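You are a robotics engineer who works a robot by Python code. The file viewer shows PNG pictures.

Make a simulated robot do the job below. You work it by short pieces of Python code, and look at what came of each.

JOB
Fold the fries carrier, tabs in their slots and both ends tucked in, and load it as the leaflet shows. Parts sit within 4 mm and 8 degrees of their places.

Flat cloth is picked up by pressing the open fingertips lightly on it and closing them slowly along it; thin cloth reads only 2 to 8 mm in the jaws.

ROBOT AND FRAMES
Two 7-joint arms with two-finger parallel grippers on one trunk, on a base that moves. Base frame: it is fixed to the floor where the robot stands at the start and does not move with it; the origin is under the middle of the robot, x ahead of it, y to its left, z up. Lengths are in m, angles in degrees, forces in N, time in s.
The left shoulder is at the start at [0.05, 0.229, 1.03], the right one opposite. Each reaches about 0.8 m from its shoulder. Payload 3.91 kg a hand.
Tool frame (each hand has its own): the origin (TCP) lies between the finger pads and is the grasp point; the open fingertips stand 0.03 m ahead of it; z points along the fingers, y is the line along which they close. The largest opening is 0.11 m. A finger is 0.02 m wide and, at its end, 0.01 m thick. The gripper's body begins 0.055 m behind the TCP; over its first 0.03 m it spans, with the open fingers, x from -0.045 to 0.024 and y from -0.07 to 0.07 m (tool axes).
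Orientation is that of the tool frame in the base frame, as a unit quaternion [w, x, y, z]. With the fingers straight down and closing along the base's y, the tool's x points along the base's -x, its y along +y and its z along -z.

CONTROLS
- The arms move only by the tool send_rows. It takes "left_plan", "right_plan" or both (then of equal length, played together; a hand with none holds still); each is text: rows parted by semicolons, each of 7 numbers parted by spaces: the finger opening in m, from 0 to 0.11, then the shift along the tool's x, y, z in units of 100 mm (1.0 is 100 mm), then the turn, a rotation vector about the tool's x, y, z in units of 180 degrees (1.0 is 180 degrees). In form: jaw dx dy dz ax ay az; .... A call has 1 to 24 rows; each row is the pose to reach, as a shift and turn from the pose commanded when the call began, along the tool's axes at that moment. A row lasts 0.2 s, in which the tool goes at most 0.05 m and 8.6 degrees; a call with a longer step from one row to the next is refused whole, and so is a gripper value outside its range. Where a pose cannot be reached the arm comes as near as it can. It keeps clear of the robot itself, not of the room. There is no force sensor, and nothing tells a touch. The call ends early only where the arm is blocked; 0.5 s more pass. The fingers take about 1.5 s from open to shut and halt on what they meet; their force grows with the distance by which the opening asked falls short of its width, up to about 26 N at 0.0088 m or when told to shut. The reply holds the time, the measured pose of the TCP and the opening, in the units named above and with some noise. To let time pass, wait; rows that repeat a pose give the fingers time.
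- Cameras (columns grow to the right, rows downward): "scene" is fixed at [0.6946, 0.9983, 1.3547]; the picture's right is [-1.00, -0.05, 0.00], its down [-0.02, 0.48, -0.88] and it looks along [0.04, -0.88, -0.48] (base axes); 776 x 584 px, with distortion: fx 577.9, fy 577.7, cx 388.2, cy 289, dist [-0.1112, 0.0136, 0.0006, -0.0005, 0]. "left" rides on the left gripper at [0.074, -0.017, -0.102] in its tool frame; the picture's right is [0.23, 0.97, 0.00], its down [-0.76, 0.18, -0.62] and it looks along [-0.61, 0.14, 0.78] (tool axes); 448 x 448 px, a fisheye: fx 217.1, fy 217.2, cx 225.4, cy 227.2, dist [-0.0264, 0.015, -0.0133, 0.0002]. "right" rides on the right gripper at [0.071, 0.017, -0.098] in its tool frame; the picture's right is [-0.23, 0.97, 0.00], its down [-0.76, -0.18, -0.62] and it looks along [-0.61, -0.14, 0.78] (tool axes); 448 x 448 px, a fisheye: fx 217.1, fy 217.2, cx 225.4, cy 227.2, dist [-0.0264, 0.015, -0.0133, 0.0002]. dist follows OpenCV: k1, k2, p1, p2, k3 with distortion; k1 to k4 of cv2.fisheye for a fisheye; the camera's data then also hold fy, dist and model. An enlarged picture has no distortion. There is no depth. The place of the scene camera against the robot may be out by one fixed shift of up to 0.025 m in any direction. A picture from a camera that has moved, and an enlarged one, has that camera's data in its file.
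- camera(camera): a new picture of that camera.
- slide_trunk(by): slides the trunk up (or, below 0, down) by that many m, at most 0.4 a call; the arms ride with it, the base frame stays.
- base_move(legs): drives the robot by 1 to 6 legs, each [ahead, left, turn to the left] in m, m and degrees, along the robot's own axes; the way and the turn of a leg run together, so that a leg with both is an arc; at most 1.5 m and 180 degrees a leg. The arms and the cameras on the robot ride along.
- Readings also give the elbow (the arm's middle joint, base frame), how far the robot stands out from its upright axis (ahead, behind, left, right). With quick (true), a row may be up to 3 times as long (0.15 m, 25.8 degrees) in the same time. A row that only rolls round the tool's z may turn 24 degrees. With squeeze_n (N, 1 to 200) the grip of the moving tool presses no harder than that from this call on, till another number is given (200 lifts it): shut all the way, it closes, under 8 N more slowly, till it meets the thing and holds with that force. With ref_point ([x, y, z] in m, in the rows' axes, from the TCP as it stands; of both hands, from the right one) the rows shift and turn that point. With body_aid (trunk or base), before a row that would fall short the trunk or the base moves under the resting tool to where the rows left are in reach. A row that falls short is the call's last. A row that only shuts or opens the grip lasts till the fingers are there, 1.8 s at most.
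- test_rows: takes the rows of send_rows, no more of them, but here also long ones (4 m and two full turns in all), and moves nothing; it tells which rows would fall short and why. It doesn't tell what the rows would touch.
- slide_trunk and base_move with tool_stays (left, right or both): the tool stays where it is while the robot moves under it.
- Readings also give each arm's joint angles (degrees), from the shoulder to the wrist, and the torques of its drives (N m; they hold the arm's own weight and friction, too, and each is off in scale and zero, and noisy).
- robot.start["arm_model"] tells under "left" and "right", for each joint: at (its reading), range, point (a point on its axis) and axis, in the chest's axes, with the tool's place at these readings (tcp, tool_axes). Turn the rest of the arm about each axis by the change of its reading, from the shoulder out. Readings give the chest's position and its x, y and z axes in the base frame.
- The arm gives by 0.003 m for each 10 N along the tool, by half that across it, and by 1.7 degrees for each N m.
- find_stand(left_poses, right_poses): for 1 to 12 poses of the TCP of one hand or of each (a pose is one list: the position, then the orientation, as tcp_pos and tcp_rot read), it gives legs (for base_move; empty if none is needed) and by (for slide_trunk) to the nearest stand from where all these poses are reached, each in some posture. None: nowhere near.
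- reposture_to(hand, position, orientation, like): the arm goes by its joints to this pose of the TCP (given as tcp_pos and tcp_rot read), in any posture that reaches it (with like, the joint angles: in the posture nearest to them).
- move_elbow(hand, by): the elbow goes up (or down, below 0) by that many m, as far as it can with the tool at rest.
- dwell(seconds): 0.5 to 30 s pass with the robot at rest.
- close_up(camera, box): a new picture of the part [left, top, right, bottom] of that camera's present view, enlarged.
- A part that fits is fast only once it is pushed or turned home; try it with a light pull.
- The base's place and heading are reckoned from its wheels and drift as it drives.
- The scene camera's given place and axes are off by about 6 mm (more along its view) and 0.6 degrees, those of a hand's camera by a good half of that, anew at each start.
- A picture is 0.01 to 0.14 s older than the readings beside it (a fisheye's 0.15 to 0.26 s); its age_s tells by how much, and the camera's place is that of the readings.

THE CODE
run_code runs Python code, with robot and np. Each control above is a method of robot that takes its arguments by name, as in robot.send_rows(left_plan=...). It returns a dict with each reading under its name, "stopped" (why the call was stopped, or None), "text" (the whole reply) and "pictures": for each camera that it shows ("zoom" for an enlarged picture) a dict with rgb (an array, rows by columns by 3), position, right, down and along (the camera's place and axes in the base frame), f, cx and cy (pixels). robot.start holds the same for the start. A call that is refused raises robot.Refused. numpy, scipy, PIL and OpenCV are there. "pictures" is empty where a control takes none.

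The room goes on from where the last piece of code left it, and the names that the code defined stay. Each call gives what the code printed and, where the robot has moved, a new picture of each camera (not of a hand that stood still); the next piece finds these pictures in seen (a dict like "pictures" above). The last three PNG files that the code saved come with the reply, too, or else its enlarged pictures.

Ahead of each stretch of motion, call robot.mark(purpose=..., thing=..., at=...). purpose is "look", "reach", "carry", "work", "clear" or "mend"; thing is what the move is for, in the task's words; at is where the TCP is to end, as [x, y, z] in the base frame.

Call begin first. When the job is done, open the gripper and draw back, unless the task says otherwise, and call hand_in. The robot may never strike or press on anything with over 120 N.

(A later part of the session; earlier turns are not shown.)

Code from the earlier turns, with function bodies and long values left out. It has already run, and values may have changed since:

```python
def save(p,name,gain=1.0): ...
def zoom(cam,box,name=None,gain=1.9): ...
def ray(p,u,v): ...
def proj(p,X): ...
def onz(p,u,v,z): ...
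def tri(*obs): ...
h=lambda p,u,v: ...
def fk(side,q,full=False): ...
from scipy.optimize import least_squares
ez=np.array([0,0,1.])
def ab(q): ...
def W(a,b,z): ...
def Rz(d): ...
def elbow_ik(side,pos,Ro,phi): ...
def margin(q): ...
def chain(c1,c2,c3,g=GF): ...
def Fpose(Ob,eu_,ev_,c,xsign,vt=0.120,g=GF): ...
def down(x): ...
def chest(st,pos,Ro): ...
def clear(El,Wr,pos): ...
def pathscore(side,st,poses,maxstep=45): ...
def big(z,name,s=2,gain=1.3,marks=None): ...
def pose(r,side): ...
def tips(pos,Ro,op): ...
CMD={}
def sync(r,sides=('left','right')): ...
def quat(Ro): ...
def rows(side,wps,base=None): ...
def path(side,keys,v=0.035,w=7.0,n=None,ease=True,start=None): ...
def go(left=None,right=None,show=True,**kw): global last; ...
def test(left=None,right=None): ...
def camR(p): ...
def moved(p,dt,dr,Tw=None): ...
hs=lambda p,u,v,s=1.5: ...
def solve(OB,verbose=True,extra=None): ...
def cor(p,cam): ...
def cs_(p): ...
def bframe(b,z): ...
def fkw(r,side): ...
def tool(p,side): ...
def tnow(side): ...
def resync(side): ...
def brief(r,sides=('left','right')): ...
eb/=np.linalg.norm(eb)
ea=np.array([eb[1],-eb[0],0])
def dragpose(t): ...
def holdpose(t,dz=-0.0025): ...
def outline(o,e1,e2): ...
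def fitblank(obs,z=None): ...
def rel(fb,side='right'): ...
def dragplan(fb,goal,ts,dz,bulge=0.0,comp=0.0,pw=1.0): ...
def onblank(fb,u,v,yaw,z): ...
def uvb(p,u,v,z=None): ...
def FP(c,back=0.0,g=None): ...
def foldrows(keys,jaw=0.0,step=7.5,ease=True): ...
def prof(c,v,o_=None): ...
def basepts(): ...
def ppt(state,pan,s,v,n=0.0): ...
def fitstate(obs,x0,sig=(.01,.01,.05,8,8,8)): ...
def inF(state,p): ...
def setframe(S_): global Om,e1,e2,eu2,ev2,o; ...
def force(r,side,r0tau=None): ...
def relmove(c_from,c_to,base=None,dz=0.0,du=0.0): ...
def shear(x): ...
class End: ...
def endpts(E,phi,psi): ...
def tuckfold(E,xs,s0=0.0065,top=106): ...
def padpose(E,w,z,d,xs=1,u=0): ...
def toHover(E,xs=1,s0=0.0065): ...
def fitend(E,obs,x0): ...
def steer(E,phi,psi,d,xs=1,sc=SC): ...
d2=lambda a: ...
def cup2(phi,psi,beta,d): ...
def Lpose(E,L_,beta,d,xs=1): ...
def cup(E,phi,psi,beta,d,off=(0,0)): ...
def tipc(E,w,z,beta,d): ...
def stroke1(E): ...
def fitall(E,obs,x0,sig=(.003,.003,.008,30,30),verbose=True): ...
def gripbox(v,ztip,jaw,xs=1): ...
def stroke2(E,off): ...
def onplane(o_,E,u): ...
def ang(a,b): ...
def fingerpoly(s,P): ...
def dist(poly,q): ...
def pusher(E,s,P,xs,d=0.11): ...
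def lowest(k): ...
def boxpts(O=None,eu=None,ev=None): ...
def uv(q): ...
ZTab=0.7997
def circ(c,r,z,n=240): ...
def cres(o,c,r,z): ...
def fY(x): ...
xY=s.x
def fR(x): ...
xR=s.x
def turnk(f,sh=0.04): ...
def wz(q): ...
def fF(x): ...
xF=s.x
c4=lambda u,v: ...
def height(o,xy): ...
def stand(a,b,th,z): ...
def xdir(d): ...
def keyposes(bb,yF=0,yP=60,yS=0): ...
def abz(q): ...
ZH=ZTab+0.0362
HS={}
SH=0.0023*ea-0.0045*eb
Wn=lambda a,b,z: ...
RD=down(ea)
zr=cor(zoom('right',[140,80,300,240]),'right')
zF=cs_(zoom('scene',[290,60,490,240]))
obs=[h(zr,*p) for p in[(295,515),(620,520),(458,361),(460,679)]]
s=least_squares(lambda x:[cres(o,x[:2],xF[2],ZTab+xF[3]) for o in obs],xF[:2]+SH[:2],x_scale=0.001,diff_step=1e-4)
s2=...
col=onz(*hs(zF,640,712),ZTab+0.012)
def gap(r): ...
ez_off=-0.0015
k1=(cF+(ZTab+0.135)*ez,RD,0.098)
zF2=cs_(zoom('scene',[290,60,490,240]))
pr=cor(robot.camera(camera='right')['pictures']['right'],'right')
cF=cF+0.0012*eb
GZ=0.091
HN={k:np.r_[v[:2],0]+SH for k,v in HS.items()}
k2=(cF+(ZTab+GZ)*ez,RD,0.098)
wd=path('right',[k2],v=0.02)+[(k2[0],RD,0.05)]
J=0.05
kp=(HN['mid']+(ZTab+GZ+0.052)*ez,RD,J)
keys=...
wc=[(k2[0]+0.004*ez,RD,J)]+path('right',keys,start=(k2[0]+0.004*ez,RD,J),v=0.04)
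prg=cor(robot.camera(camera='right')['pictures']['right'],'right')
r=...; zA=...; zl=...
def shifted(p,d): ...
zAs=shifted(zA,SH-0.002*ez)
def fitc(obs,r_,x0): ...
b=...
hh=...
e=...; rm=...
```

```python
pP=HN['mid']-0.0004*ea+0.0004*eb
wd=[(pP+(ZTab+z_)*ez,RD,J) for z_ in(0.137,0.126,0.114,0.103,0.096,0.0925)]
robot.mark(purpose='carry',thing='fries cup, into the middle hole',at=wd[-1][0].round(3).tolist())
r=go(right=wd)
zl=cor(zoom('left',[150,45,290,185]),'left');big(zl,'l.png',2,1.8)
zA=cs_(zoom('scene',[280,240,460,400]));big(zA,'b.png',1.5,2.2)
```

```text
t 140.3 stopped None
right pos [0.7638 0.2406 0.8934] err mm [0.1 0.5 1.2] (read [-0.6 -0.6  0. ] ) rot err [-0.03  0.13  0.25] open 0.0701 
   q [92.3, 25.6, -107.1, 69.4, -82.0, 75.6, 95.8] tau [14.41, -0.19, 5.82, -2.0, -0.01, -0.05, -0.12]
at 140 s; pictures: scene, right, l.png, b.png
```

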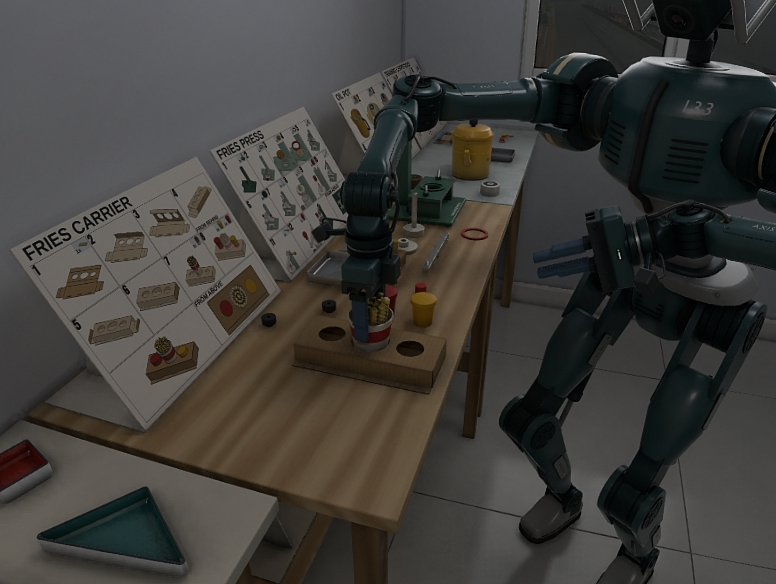

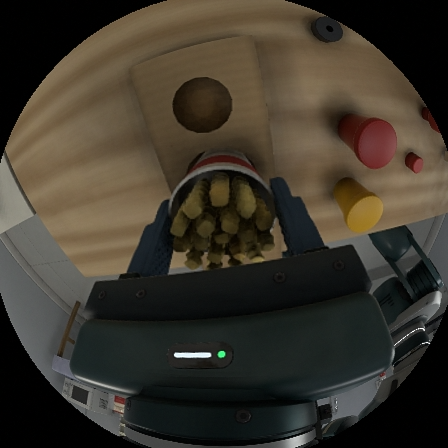

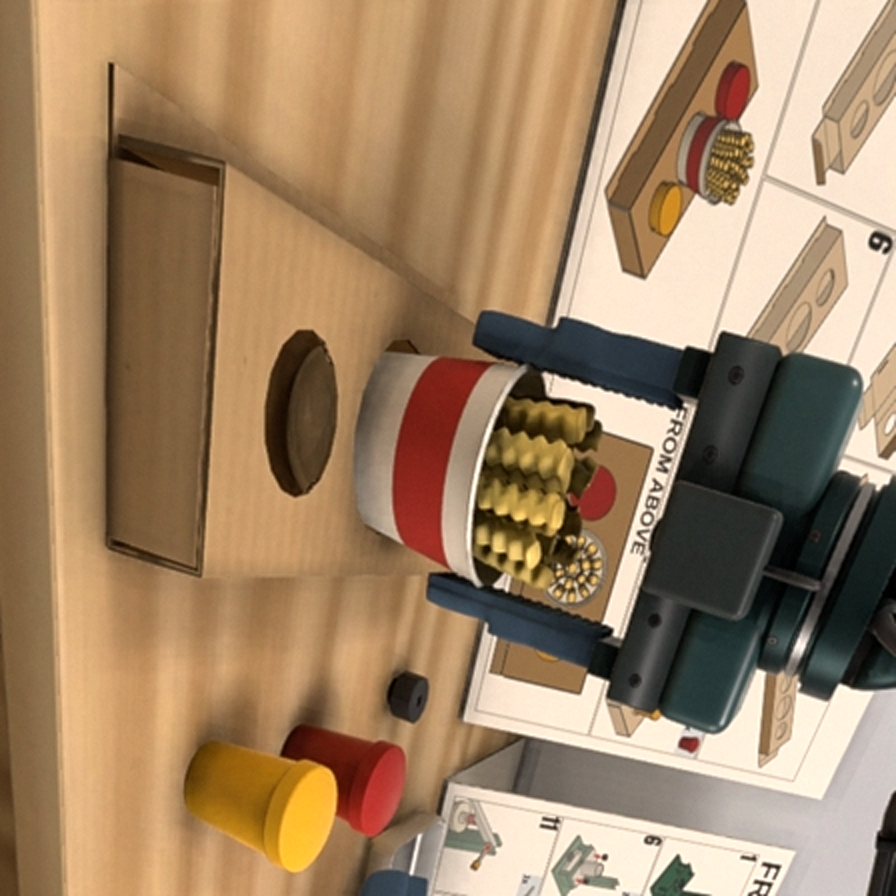

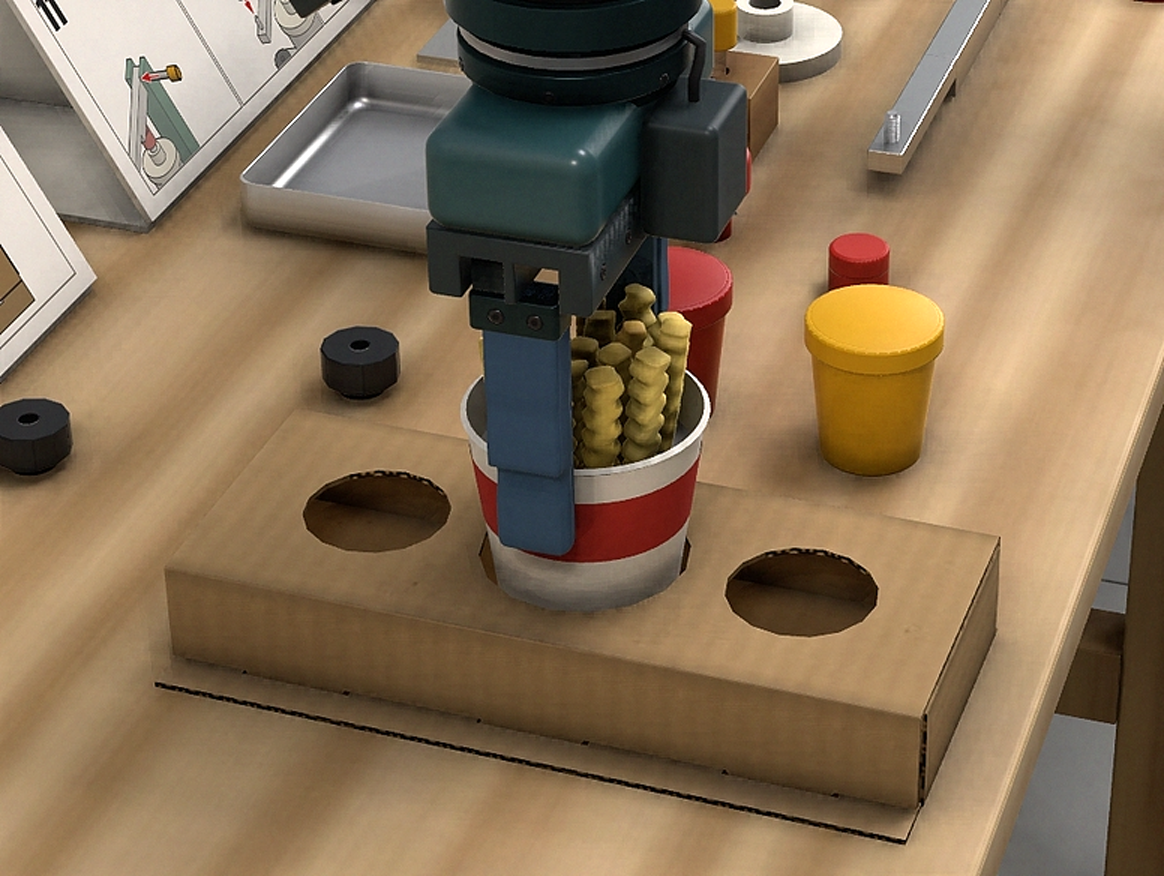

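```python
pP2=pP+0.0005*ea+0.001*eb
cR=np.r_[xR[:2],0]+SH;cY=np.r_[xY[:2],0]+SH
SZ=0.0685
w1=[(pP2+(ZTab+0.091)*ez,RD,J),(pP2+(ZTab+0.091)*ez,RD,0.092)]
robot.mark(purpose='clear',thing='fries cup',at=(pP2+(ZTab+0.16)*ez).round(3).tolist())
r=go(right=w1,show=False)
kR=(cR+(ZTab+SZ)*ez,RD,0.07)
keys=[(pP2+(ZTab+0.125)*ez,RD,0.092),(pP2-0.002*eb+(ZTab+0.156)*ez,RD,0.092),(pP2+0.005*ea-0.035*eb+(ZTab+0.166)*ez,RD,0.092),(cR-0.003*ea+0.03*eb+(ZTab+0.15)*ez,RD,0.08),(cR+0.003*eb+(ZTab+0.11)*ez,RD,0.07),(cR+(ZTab+0.092)*ez,RD,0.07),kR]
w2=path('right',keys,v=0.028)
for k in w2: print(abz(k[0]),round(k[2],3))
print(test(right=w2))
robot.mark(purpose='reach',thing='red sauce',at=kR[0].round(3).tolist())
r=go(right=w2+[(kR[0],RD,0.025)],squeeze_n=10)
zl=cor(zoom('left',[150,45,290,185]),'left');big(zl,'l.png',2,1.8)
zA=cs_(zoom('scene',[280,240,460,400]));big(zA,'b.png',1.5,2.2)
```

```text
[ 0.1378 -0.2978  0.1002] 0.092
[ 0.1378 -0.2978  0.1198] 0.092
[ 0.1378 -0.2988  0.1485] 0.092
[ 0.1394 -0.3112  0.1625] 0.092
[ 0.144  -0.3401  0.1658] 0.091
[ 0.1486 -0.3674  0.1624] 0.087
[ 0.1529 -0.3934  0.1557] 0.083
[ 0.1558 -0.4134  0.1456] 0.078
[ 0.1577 -0.4294  0.1228] 0.073
[ 0.158  -0.4369  0.0973] 0.07
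[ 0.158  -0.4372  0.0777] 0.07
[ 0.158  -0.4372  0.0685] 0.07
every row is in reach
t 145.7 stopped None
right pos [0.751  0.1005 0.869 ] err mm [ 0.8 -0.3  0.8] (read [1.  0.4 1.6] ) rot err [ 0.25 -0.11  0.13] open 0.0444 
   q [94.9, 51.1, -112.3, 99.3, -90.0, 71.0, 100.9] tau [10.82, -0.52, 5.92, -1.06, 0.03, -0.06, -0.07]
at 146 s; pictures: scene, right, l.png, b.png
```

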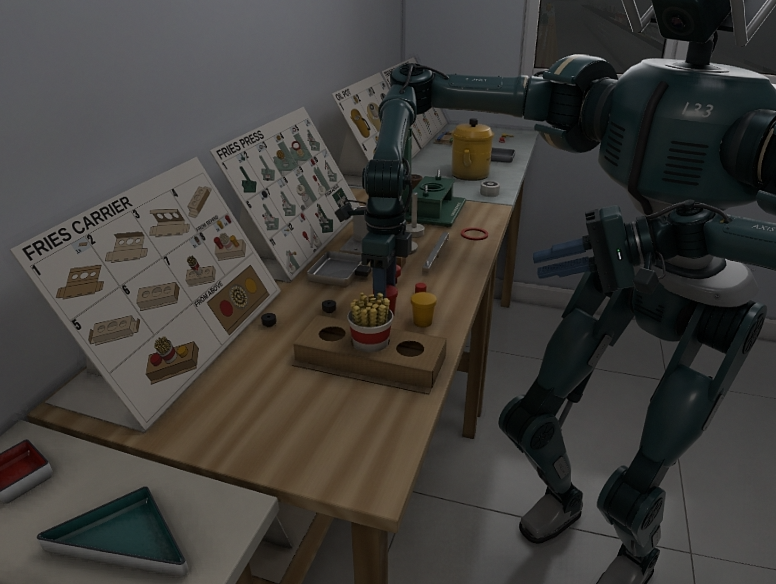

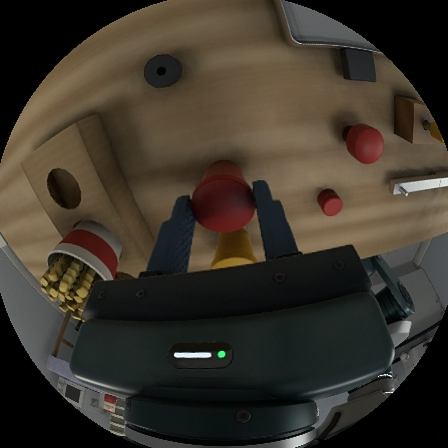

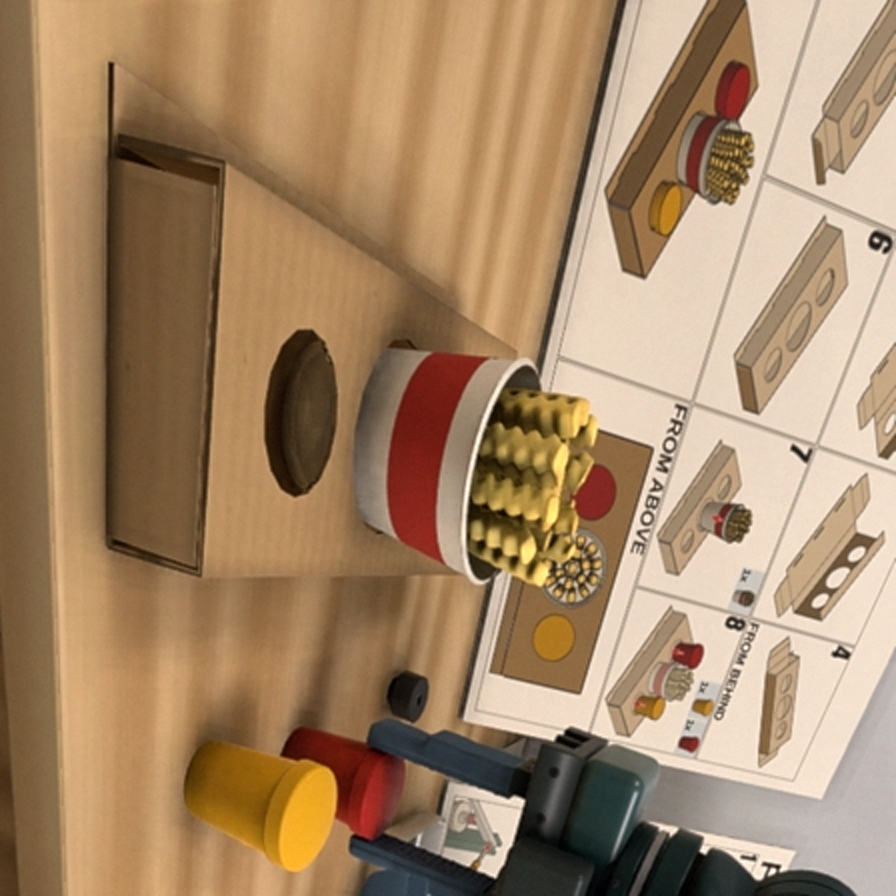

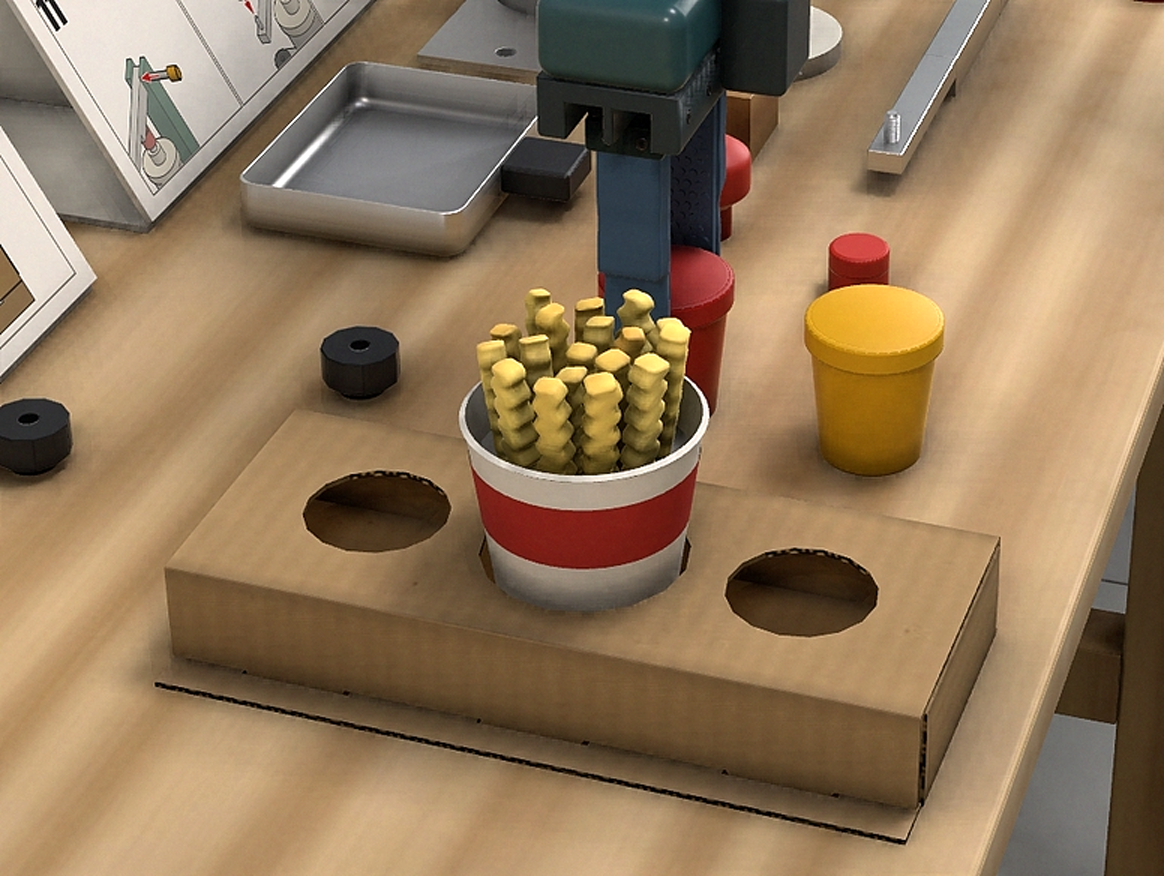

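```python
J2=0.025;BI=0.0001*ea+0.0014*eb
hF=HN['far']+BI
kp=(hF+(ZTab+SZ+0.046)*ez,RD,J2)
s0=(kR[0]+0.004*ez,RD,J2)
keys=[(cR+0.004*ea+(ZTab+SZ+0.028)*ez,RD,J2),(cR+0.028*ea+0.022*eb+(ZTab+SZ+0.054)*ez,RD,J2),(hF+0.003*ea-0.065*eb+(ZTab+SZ+0.060)*ez,RD,J2),(hF+0.002*ea-0.015*eb+(ZTab+SZ+0.057)*ez,RD,J2),kp]
wc=[s0]+path('right',keys,start=s0,v=0.025)
for k in wc: print(abz(k[0]),round(np.linalg.norm((k[0]-pP2)[:2]),4))
print(test(right=wc+[(hF+(ZTab+SZ)*ez,RD,J2)]))
robot.mark(purpose='carry',thing='red sauce, into the left hole',at=(hF+(ZTab+SZ+0.001)*ez).round(3).tolist())
r=go(right=wc)
mk=np.vstack([circ(HN['far'],HS['far'][2],ZH-0.002,12),circ(HN['far'],xY[4],ZTab+0.044,12)])
zr=cor(zoom('right',[150,100,310,260]),'right');big(zr,'r.png',2,1.6,mk)
zA=cs_(zoom('scene',[290,270,390,370]));big(zA,'b.png',1.5,2.2,mk-SH+0.002*ez)
```

```text
[ 0.158  -0.4372  0.0725] 0.1409
[ 0.1587 -0.4377  0.0814] 0.1415
[ 0.1624 -0.4371  0.0975] 0.1414
[ 0.1753 -0.4268  0.1151] 0.1343
[ 0.1892 -0.4109  0.1236] 0.1242
[ 0.2001 -0.39    0.127 ] 0.1113
[ 0.2069 -0.3667  0.1285] 0.0976
[ 0.2081 -0.3435  0.128 ] 0.0839
[ 0.2069 -0.3198  0.1263] 0.0726
[ 0.2053 -0.3047  0.1206] 0.0679
[ 0.2043 -0.2984  0.1145] 0.0665
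every row is in reach
t 148.3 stopped None
right pos [0.8303 0.2245 0.9132] err mm [ 1.5  0.4 -1. ] (read [0.6 0.8 0.4] ) rot err [ 0.09 -0.23  0.05] open 0.0444 
   q [93.1, 25.4, -106.1, 56.1, -79.3, 79.2, 82.7] tau [15.02, -0.53, 5.02, -1.85, -0.06, -0.12, -0.06]
at 148 s; pictures: scene, right, r.png, b.png
```

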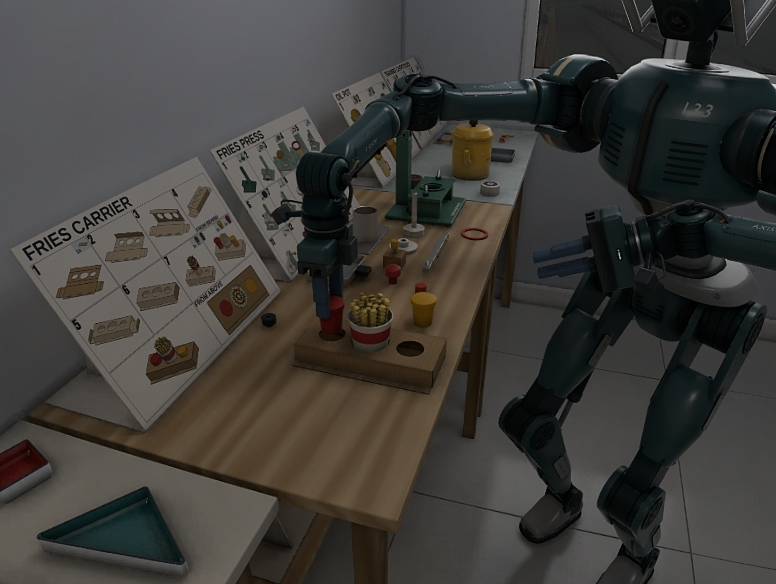

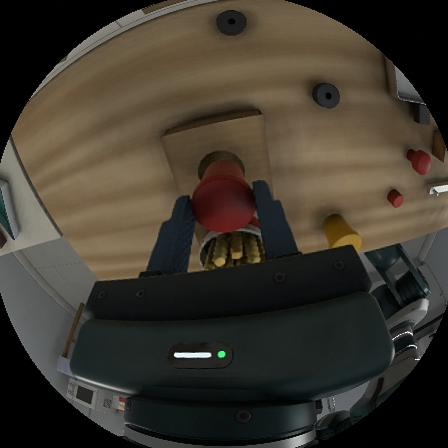

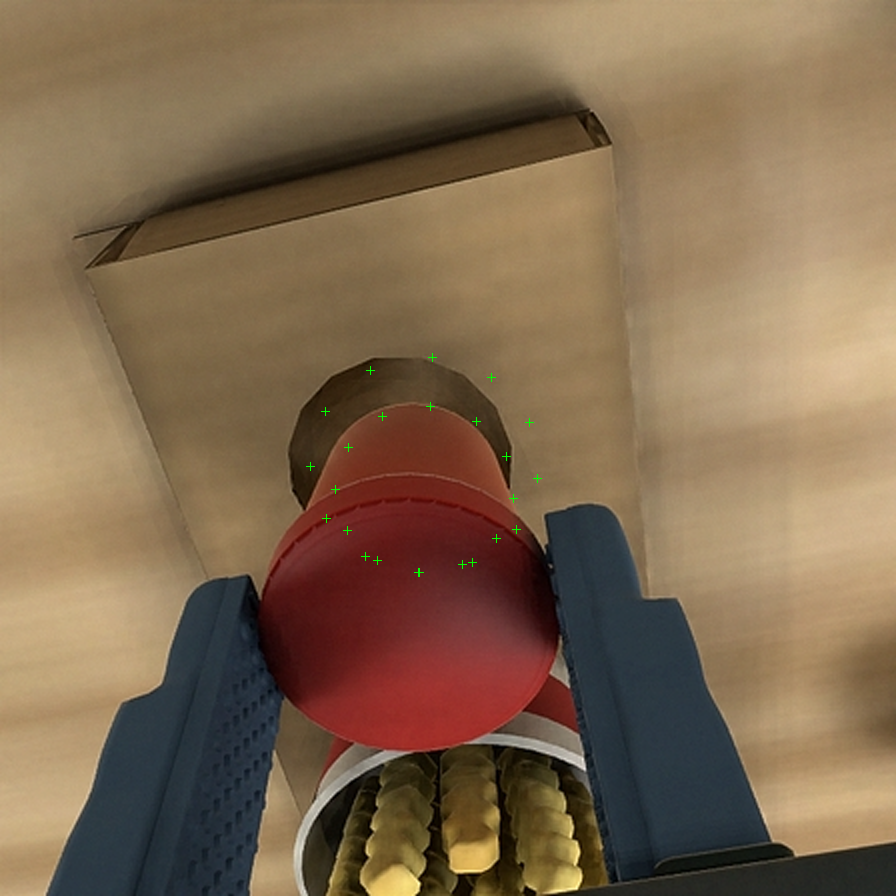

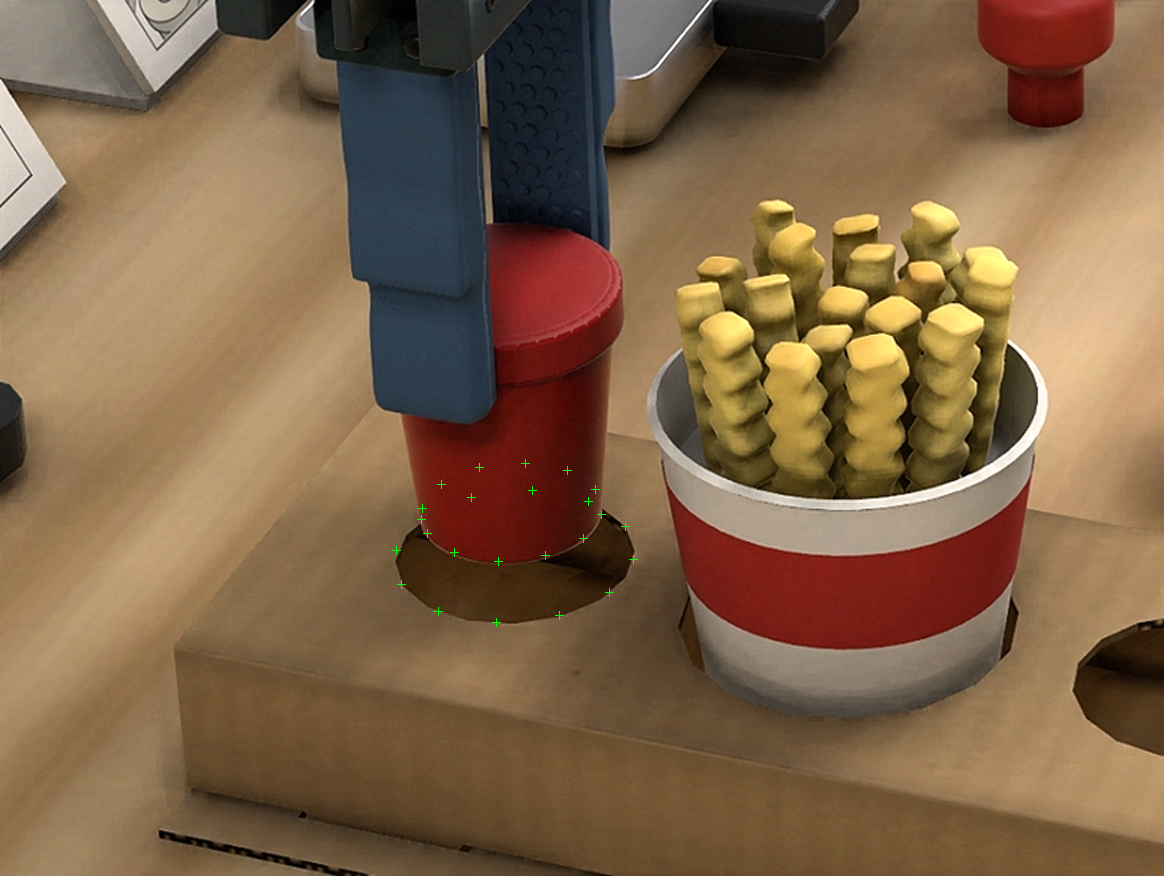

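```python
def fit2(obs,r_,x0):
    s=least_squares(lambda x:[cres(o,x0[:2]+x[:2]/1000,r_,x0[2]) for o in obs],[.1,.1],diff_step=0.05);return x0+np.r_[s.x,0]/1000,s.fun.round(1)
hh,e=fit2([h(zr,*p) for p in[(289,455),(300,408),(375,358),(420,358),(490,398),(513,450),(293,492)]],HS['far'][2],HN['far']+(ZH-0.002)*ez);print('hole',abz(hh),e)
b,e=fit2([h(zr,*p) for p in[(412,403),(365,420),(460,417),(485,445)]],xY[4],HN['far']+(ZTab+0.044)*ez);print('foot',abz(b),e)
rm,e=fit2([h(zr,*p) for p in[(260,615),(559,620),(410,750),(410,499)]],xY[2],HN['far']+(ZTab+0.0942)*ez);print('lid',abz(rm),e)
print(abz(tool(zr,'right')[0]) if False else '',abz(tnow('right')[0]))
zl=cor(zoom('left',[200,70,260,130]),'left');big(zl,'l.png',2,1.8)
```

```text
hole [ 0.2054 -0.2954  0.0342] [-0.4  0.4  0.  -0.1 -0.1 -0.2 -0.3]
foot [ 0.2049 -0.2976  0.044 ] [ 0.4 -0.4  0.3 -0.5]
lid [ 0.2055 -0.2977  0.0942] [ 0.   0.  -0.1 -0.1]
 [ 0.2057 -0.2977  0.1135]
at 148 s; pictures: l.png
```

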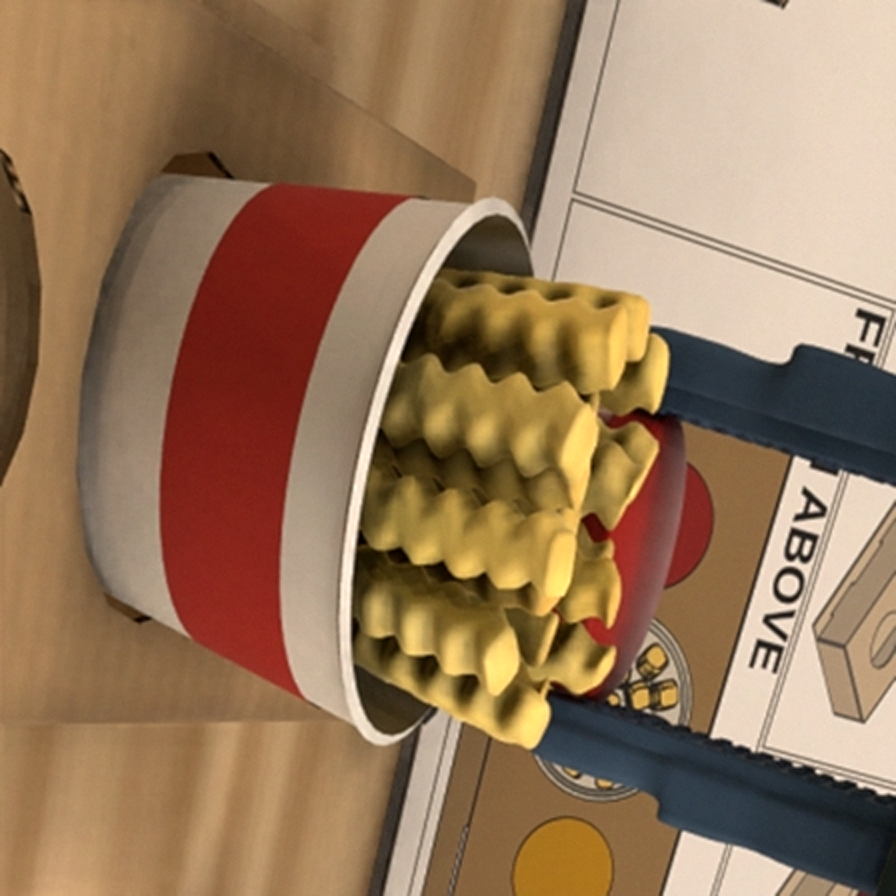

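```python
hF2=hF+0.0021*eb
wd=[(hF2+(ZTab+SZ+z_)*ez,RD,J2) for z_ in(0.041,0.031,0.020,0.010,0.004,0.0012)]
robot.mark(purpose='carry',thing='red sauce, into the left hole',at=wd[-1][0].round(3).tolist())
r=go(right=wd)
zA=cs_(zoom('scene',[290,270,390,370]));big(zA,'a.png',1.5,2.2)
p_,_=tnow('right')
if not r['stopped'] and p_[2]-wd[-1][0][2]<0.004:
    robot.mark(purpose='clear',thing='red sauce',at=(hF2+(ZTab+0.10)*ez).round(3).tolist())
    go(right=[(wd[-1][0],RD,0.066)],show=False)
    kY=(cY+0.0008*eb+(ZTab+SZ)*ez,RD,0.068)
    keys=[(hF2+(ZTab+0.094)*ez,RD,0.066),(hF2-0.035*eb+(ZTab+0.111)*ez,RD,0.066),(Wn(0.172,-0.405,0.116),RD,0.068),(cY+0.02*ea+(ZTab+0.110)*ez,RD,0.068),(cY+0.0008*eb+(ZTab+0.091)*ez,RD,0.068),kY]
    w2=path('right',keys,v=0.026)
    for k in w2:
        c=min(np.linalg.norm((k[0]+x*ea+y*eb-pP2)[:2]) for x in(-.01,0,.01) for y in(k[2]/2,k[2]/2+.014));print(abz(k[0]),round(c,3));assert c>0.045
    robot.mark(purpose='reach',thing='yellow sauce',at=kY[0].round(3).tolist())
    r=go(right=w2+[(kY[0],RD,J2)],squeeze_n=10)
    zA=cs_(zoom('scene',[280,240,460,400]));big(zA,'b.png',1.5,2.2)
```

```text
t 149.8 stopped None
right pos [0.8313 0.227  0.8713] err mm [2.  0.9 1.9] (read [-0.9 -0.2  2.9] ) rot err [ 0.31 -0.26  0.08] open 0.0444 
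   q [88.6, 23.8, -106.6, 53.1, -80.6, 75.2, 81.7] tau [13.77, -0.84, 4.51, -2.06, 0.03, -0.19, -0.1]
[ 0.2043 -0.2963  0.0806] 0.066
[ 0.2044 -0.2974  0.097 ] 0.066
[ 0.2047 -0.3236  0.1095] 0.057
[ 0.2017 -0.3507  0.113 ] 0.054
[ 0.1942 -0.3804  0.1149] 0.058
[ 0.1816 -0.4038  0.1159] 0.067
[ 0.1625 -0.4146  0.1158] 0.07
[ 0.1357 -0.4241  0.1141] 0.078
[ 0.1096 -0.432   0.1109] 0.088
[ 0.087  -0.4328  0.0968] 0.096
[ 0.085  -0.4324  0.0786] 0.097
[ 0.085  -0.4324  0.0685] 0.097
t 154.9 stopped None
right pos [0.6804 0.1239 0.8689] err mm [-0.1  0.8  0.7] (read [-0.2  1.6  0.7] ) rot err [0.06 0.13 0.08] open 0.0446 
   q [93.5, 46.2, -112.3, 108.0, -93.7, 70.2, 115.2] tau [10.51, -0.37, 5.75, -0.76, 0.05, -0.03, -0.1]
at 155 s; pictures: scene, right, a.png, b.png
```

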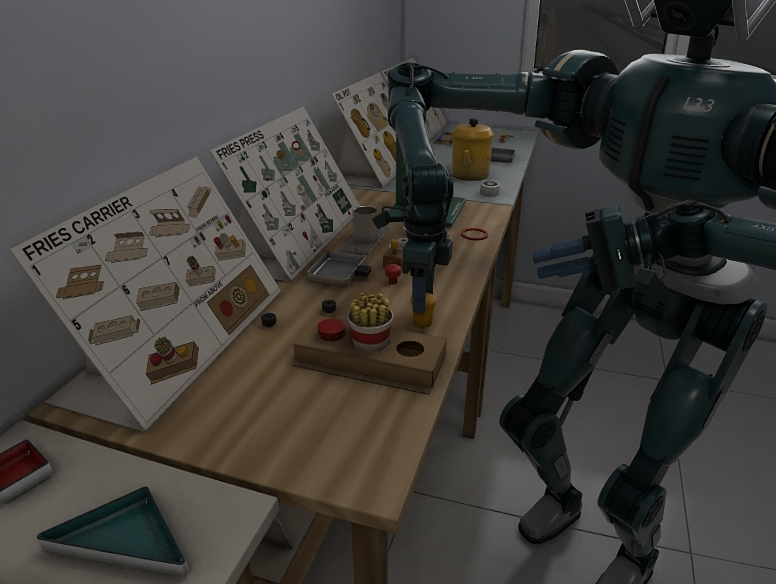

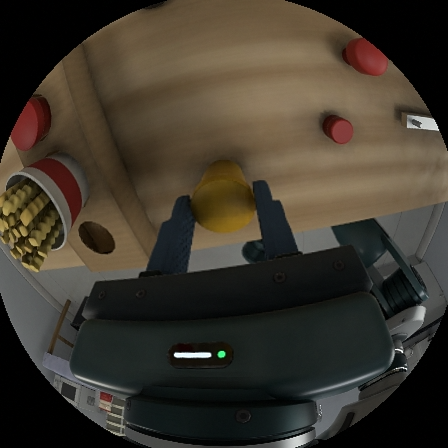

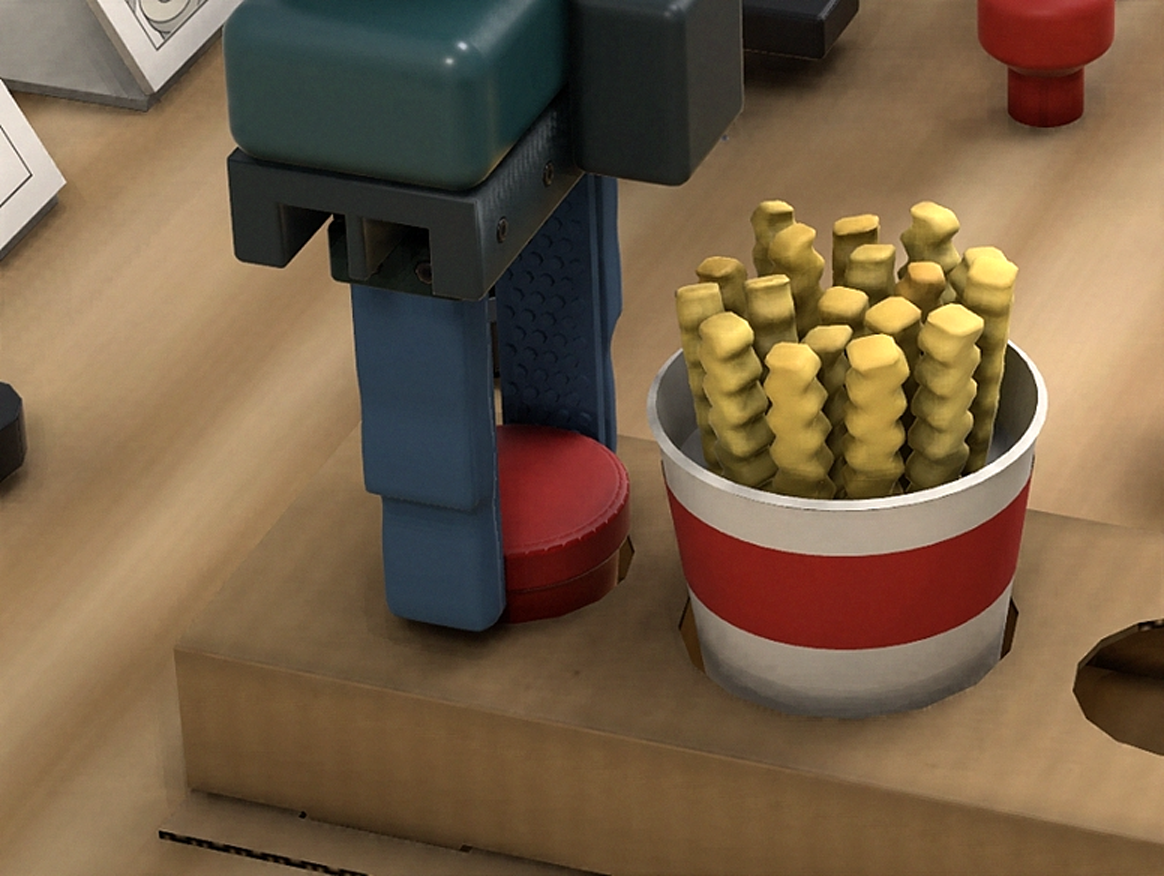

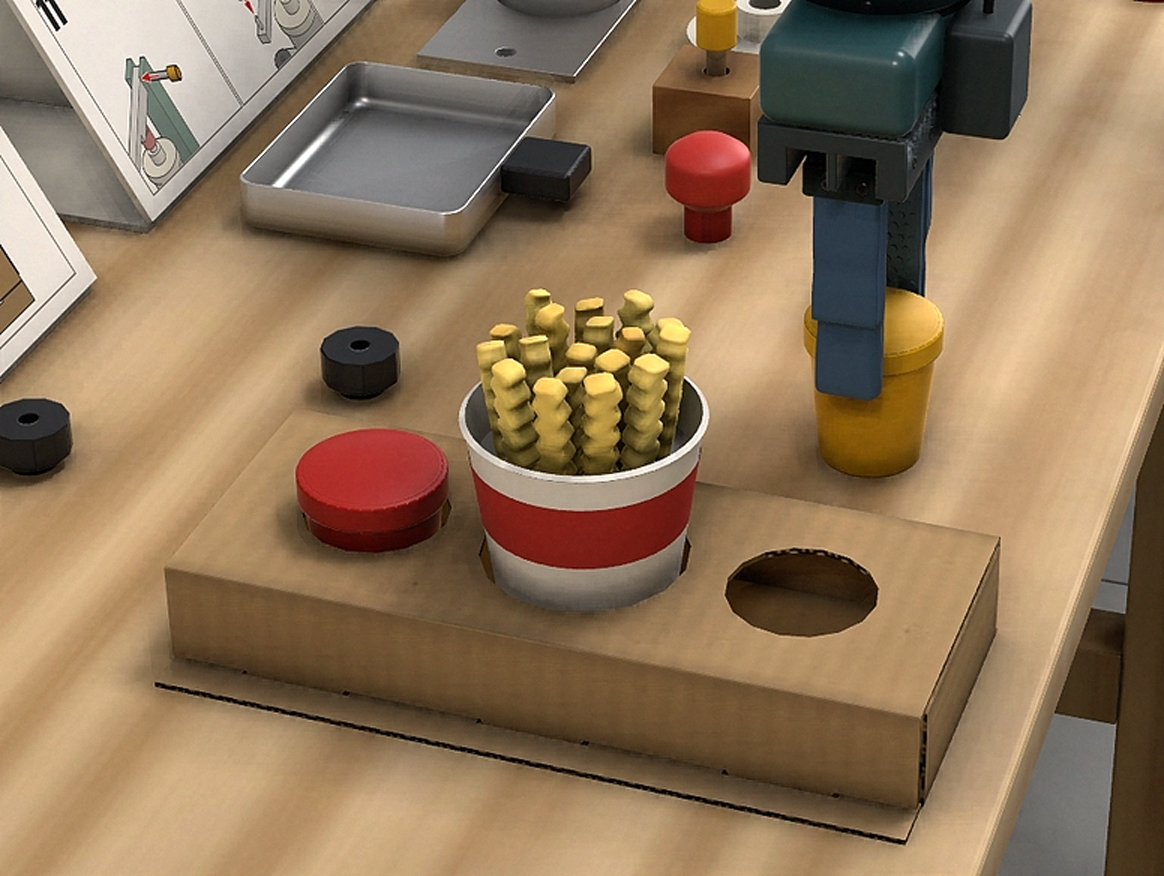

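```python
hN=HN['near']+BI+0.0012*eb
kp=(hN+(ZTab+SZ+0.046)*ez,RD,J2)
s0=(kY[0]+0.004*ez,RD,J2)
keys=[(kY[0]+0.028*ez,RD,J2),(kY[0]-0.008*ea+0.022*eb+0.054*ez,RD,J2),(hN-0.002*ea-0.06*eb+(ZTab+SZ+0.060)*ez,RD,J2),(hN-0.0015*ea-0.015*eb+(ZTab+SZ+0.057)*ez,RD,J2),kp]
wc=[s0]+path('right',keys,start=s0,v=0.025)
print(min(np.linalg.norm((k[0]-pP2)[:2]) for k in wc),test(right=wc+[(hN+(ZTab+SZ)*ez,RD,J2)]))
robot.mark(purpose='carry',thing='yellow sauce, into the right hole',at=(hN+(ZTab+SZ+0.002)*ez).round(3).tolist())
r=go(right=wc)
mk=np.vstack([circ(HN['near'],HS['near'][2],ZH-0.002,12),circ(HN['near'],xY[4],ZTab+0.044,12)])
zl=cor(zoom('left',[170,80,250,160]),'left');big(zl,'l.png',2,1.8,mk)
zA=cs_(zoom('scene',[360,285,460,385]));big(zA,'b.png',1.5,2.2,mk-SH+0.002*ez)
```

```text
0.06684712868872708 every row is in reach
t 157.3 stopped None
right pos [0.7   0.261 0.915] err mm [-0.1  1.5  0.8] (read [-0.1  1.8  0.5] ) rot err [0.11 0.27 0.11] open 0.0445 
   q [93.4, 23.4, -104.5, 78.6, -83.9, 77.6, 107.5] tau [13.86, 0.04, 5.83, -1.18, -0.05, -0.11, -0.03]
at 157 s; pictures: scene, right, l.png, b.png
```

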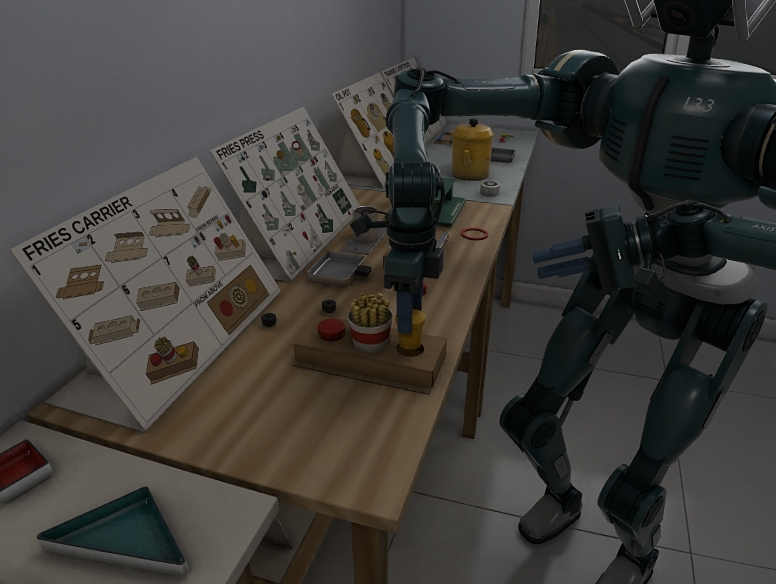

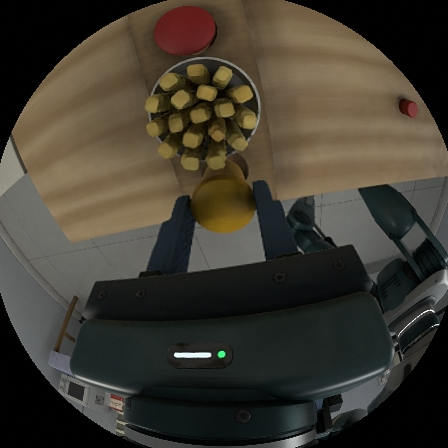

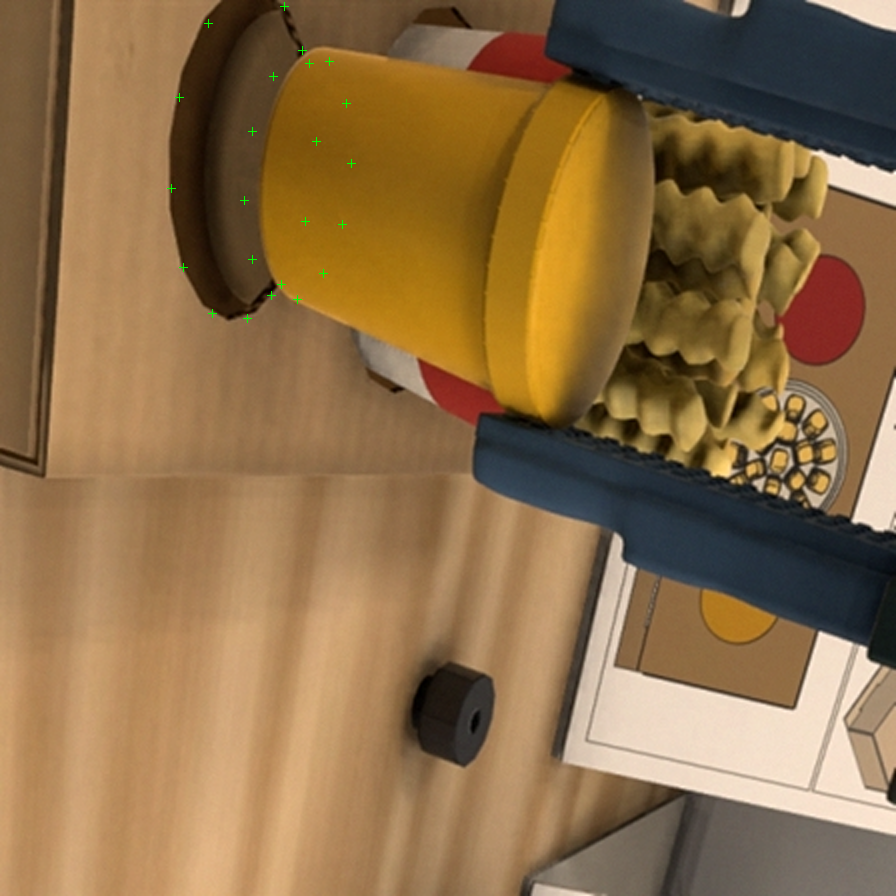

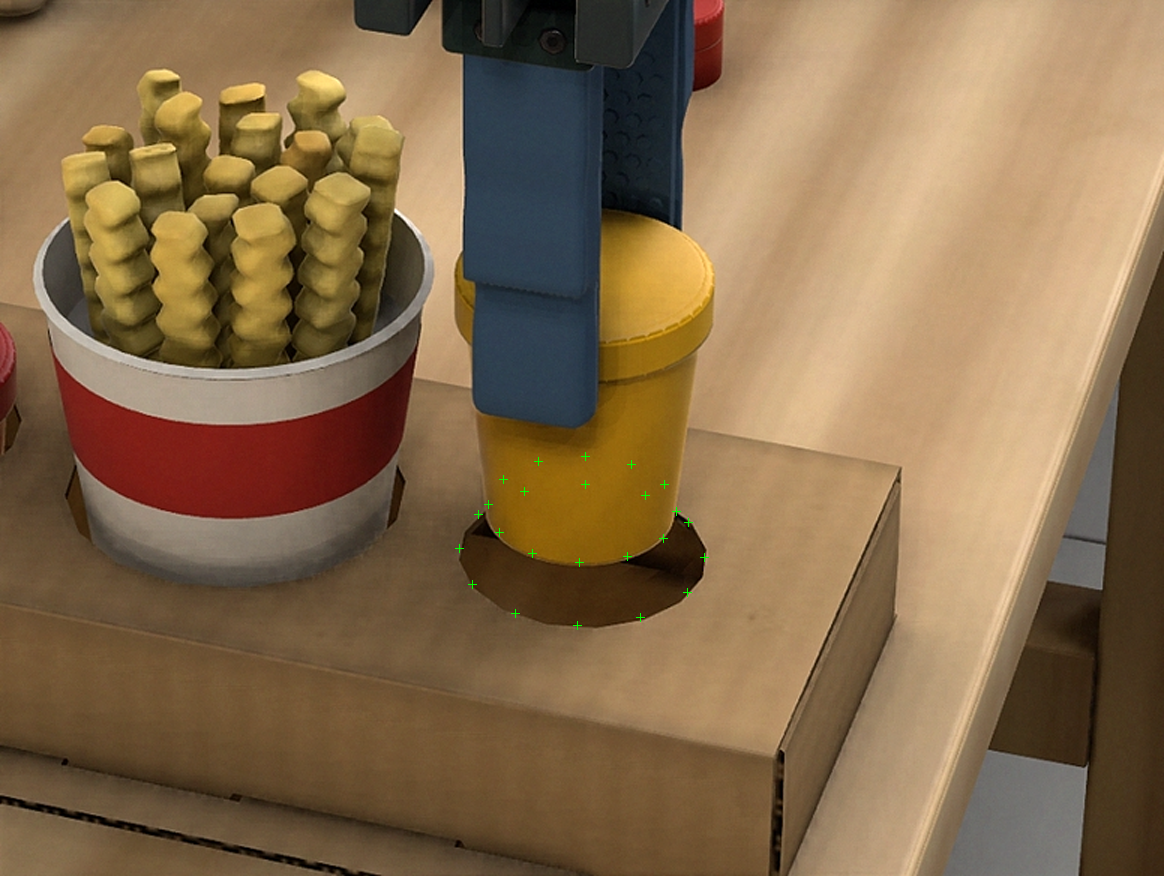

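```python
hN2=hN-0.001*eb-0.0002*ea
wd=[(hN2+(ZTab+SZ+z_)*ez,RD,J2) for z_ in(0.041,0.031,0.020,0.010,0.004,0.0016)]
robot.mark(purpose='carry',thing='yellow sauce, into the right hole',at=wd[-1][0].round(3).tolist())
r=go(right=wd)
p_,_=tnow('right')
if not r['stopped'] and p_[2]-wd[-1][0][2]<0.0045:
    kE=(Wn(0.085,-0.45,0.235),RD,0.08)
    robot.mark(purpose='clear',thing='yellow sauce and the loaded carrier',at=kE[0].round(3).tolist())
    k0=(wd[-1][0],RD,0.066)
    w2=[k0]+path('right',[(hN2+(ZTab+0.10)*ez,RD,0.066),(hN2-0.02*eb+(ZTab+0.15)*ez,RD,0.07),kE],start=k0,v=0.035)
    print(test(right=w2))
    r=go(right=w2)
zA=cs_(zoom('scene',[280,270,460,405]));big(zA,'b.png',1.5,2.2)
zl=cor(zoom('left',[150,45,270,165]),'left');big(zl,'l.png',2,1.8)
zr=cor(zoom('right',[60,50,220,210]),'right');big(zr,'r.png',2,1.6)
```

```text
t 158.8 stopped None
right pos [0.6999 0.2603 0.8703] err mm [0.2 1.7 0.5] (read [-0.7  0.5  1.2] ) rot err [0.15 0.23 0.08] open 0.0445 
   q [90.2, 22.4, -107.7, 77.4, -85.6, 72.7, 107.5] tau [13.81, -0.24, 5.85, -1.43, -0.03, -0.09, -0.06]
every row is in reach
t 161.7 stopped None
right pos [0.679  0.1019 1.0349] err mm [1.6 0.8 0.2] (read [ 0.6 -0.4  1.5] ) rot err [0.22 0.16 0.12] open 0.0796 
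   q [110.6, 52.8, -101.6, 113.3, -76.5, 89.5, 112.6] tau [9.39, -2.2, 5.77, -2.4, 0.05, 0.07, -0.12]
at 162 s; pictures: scene, right, b.png, l.png, r.png
```

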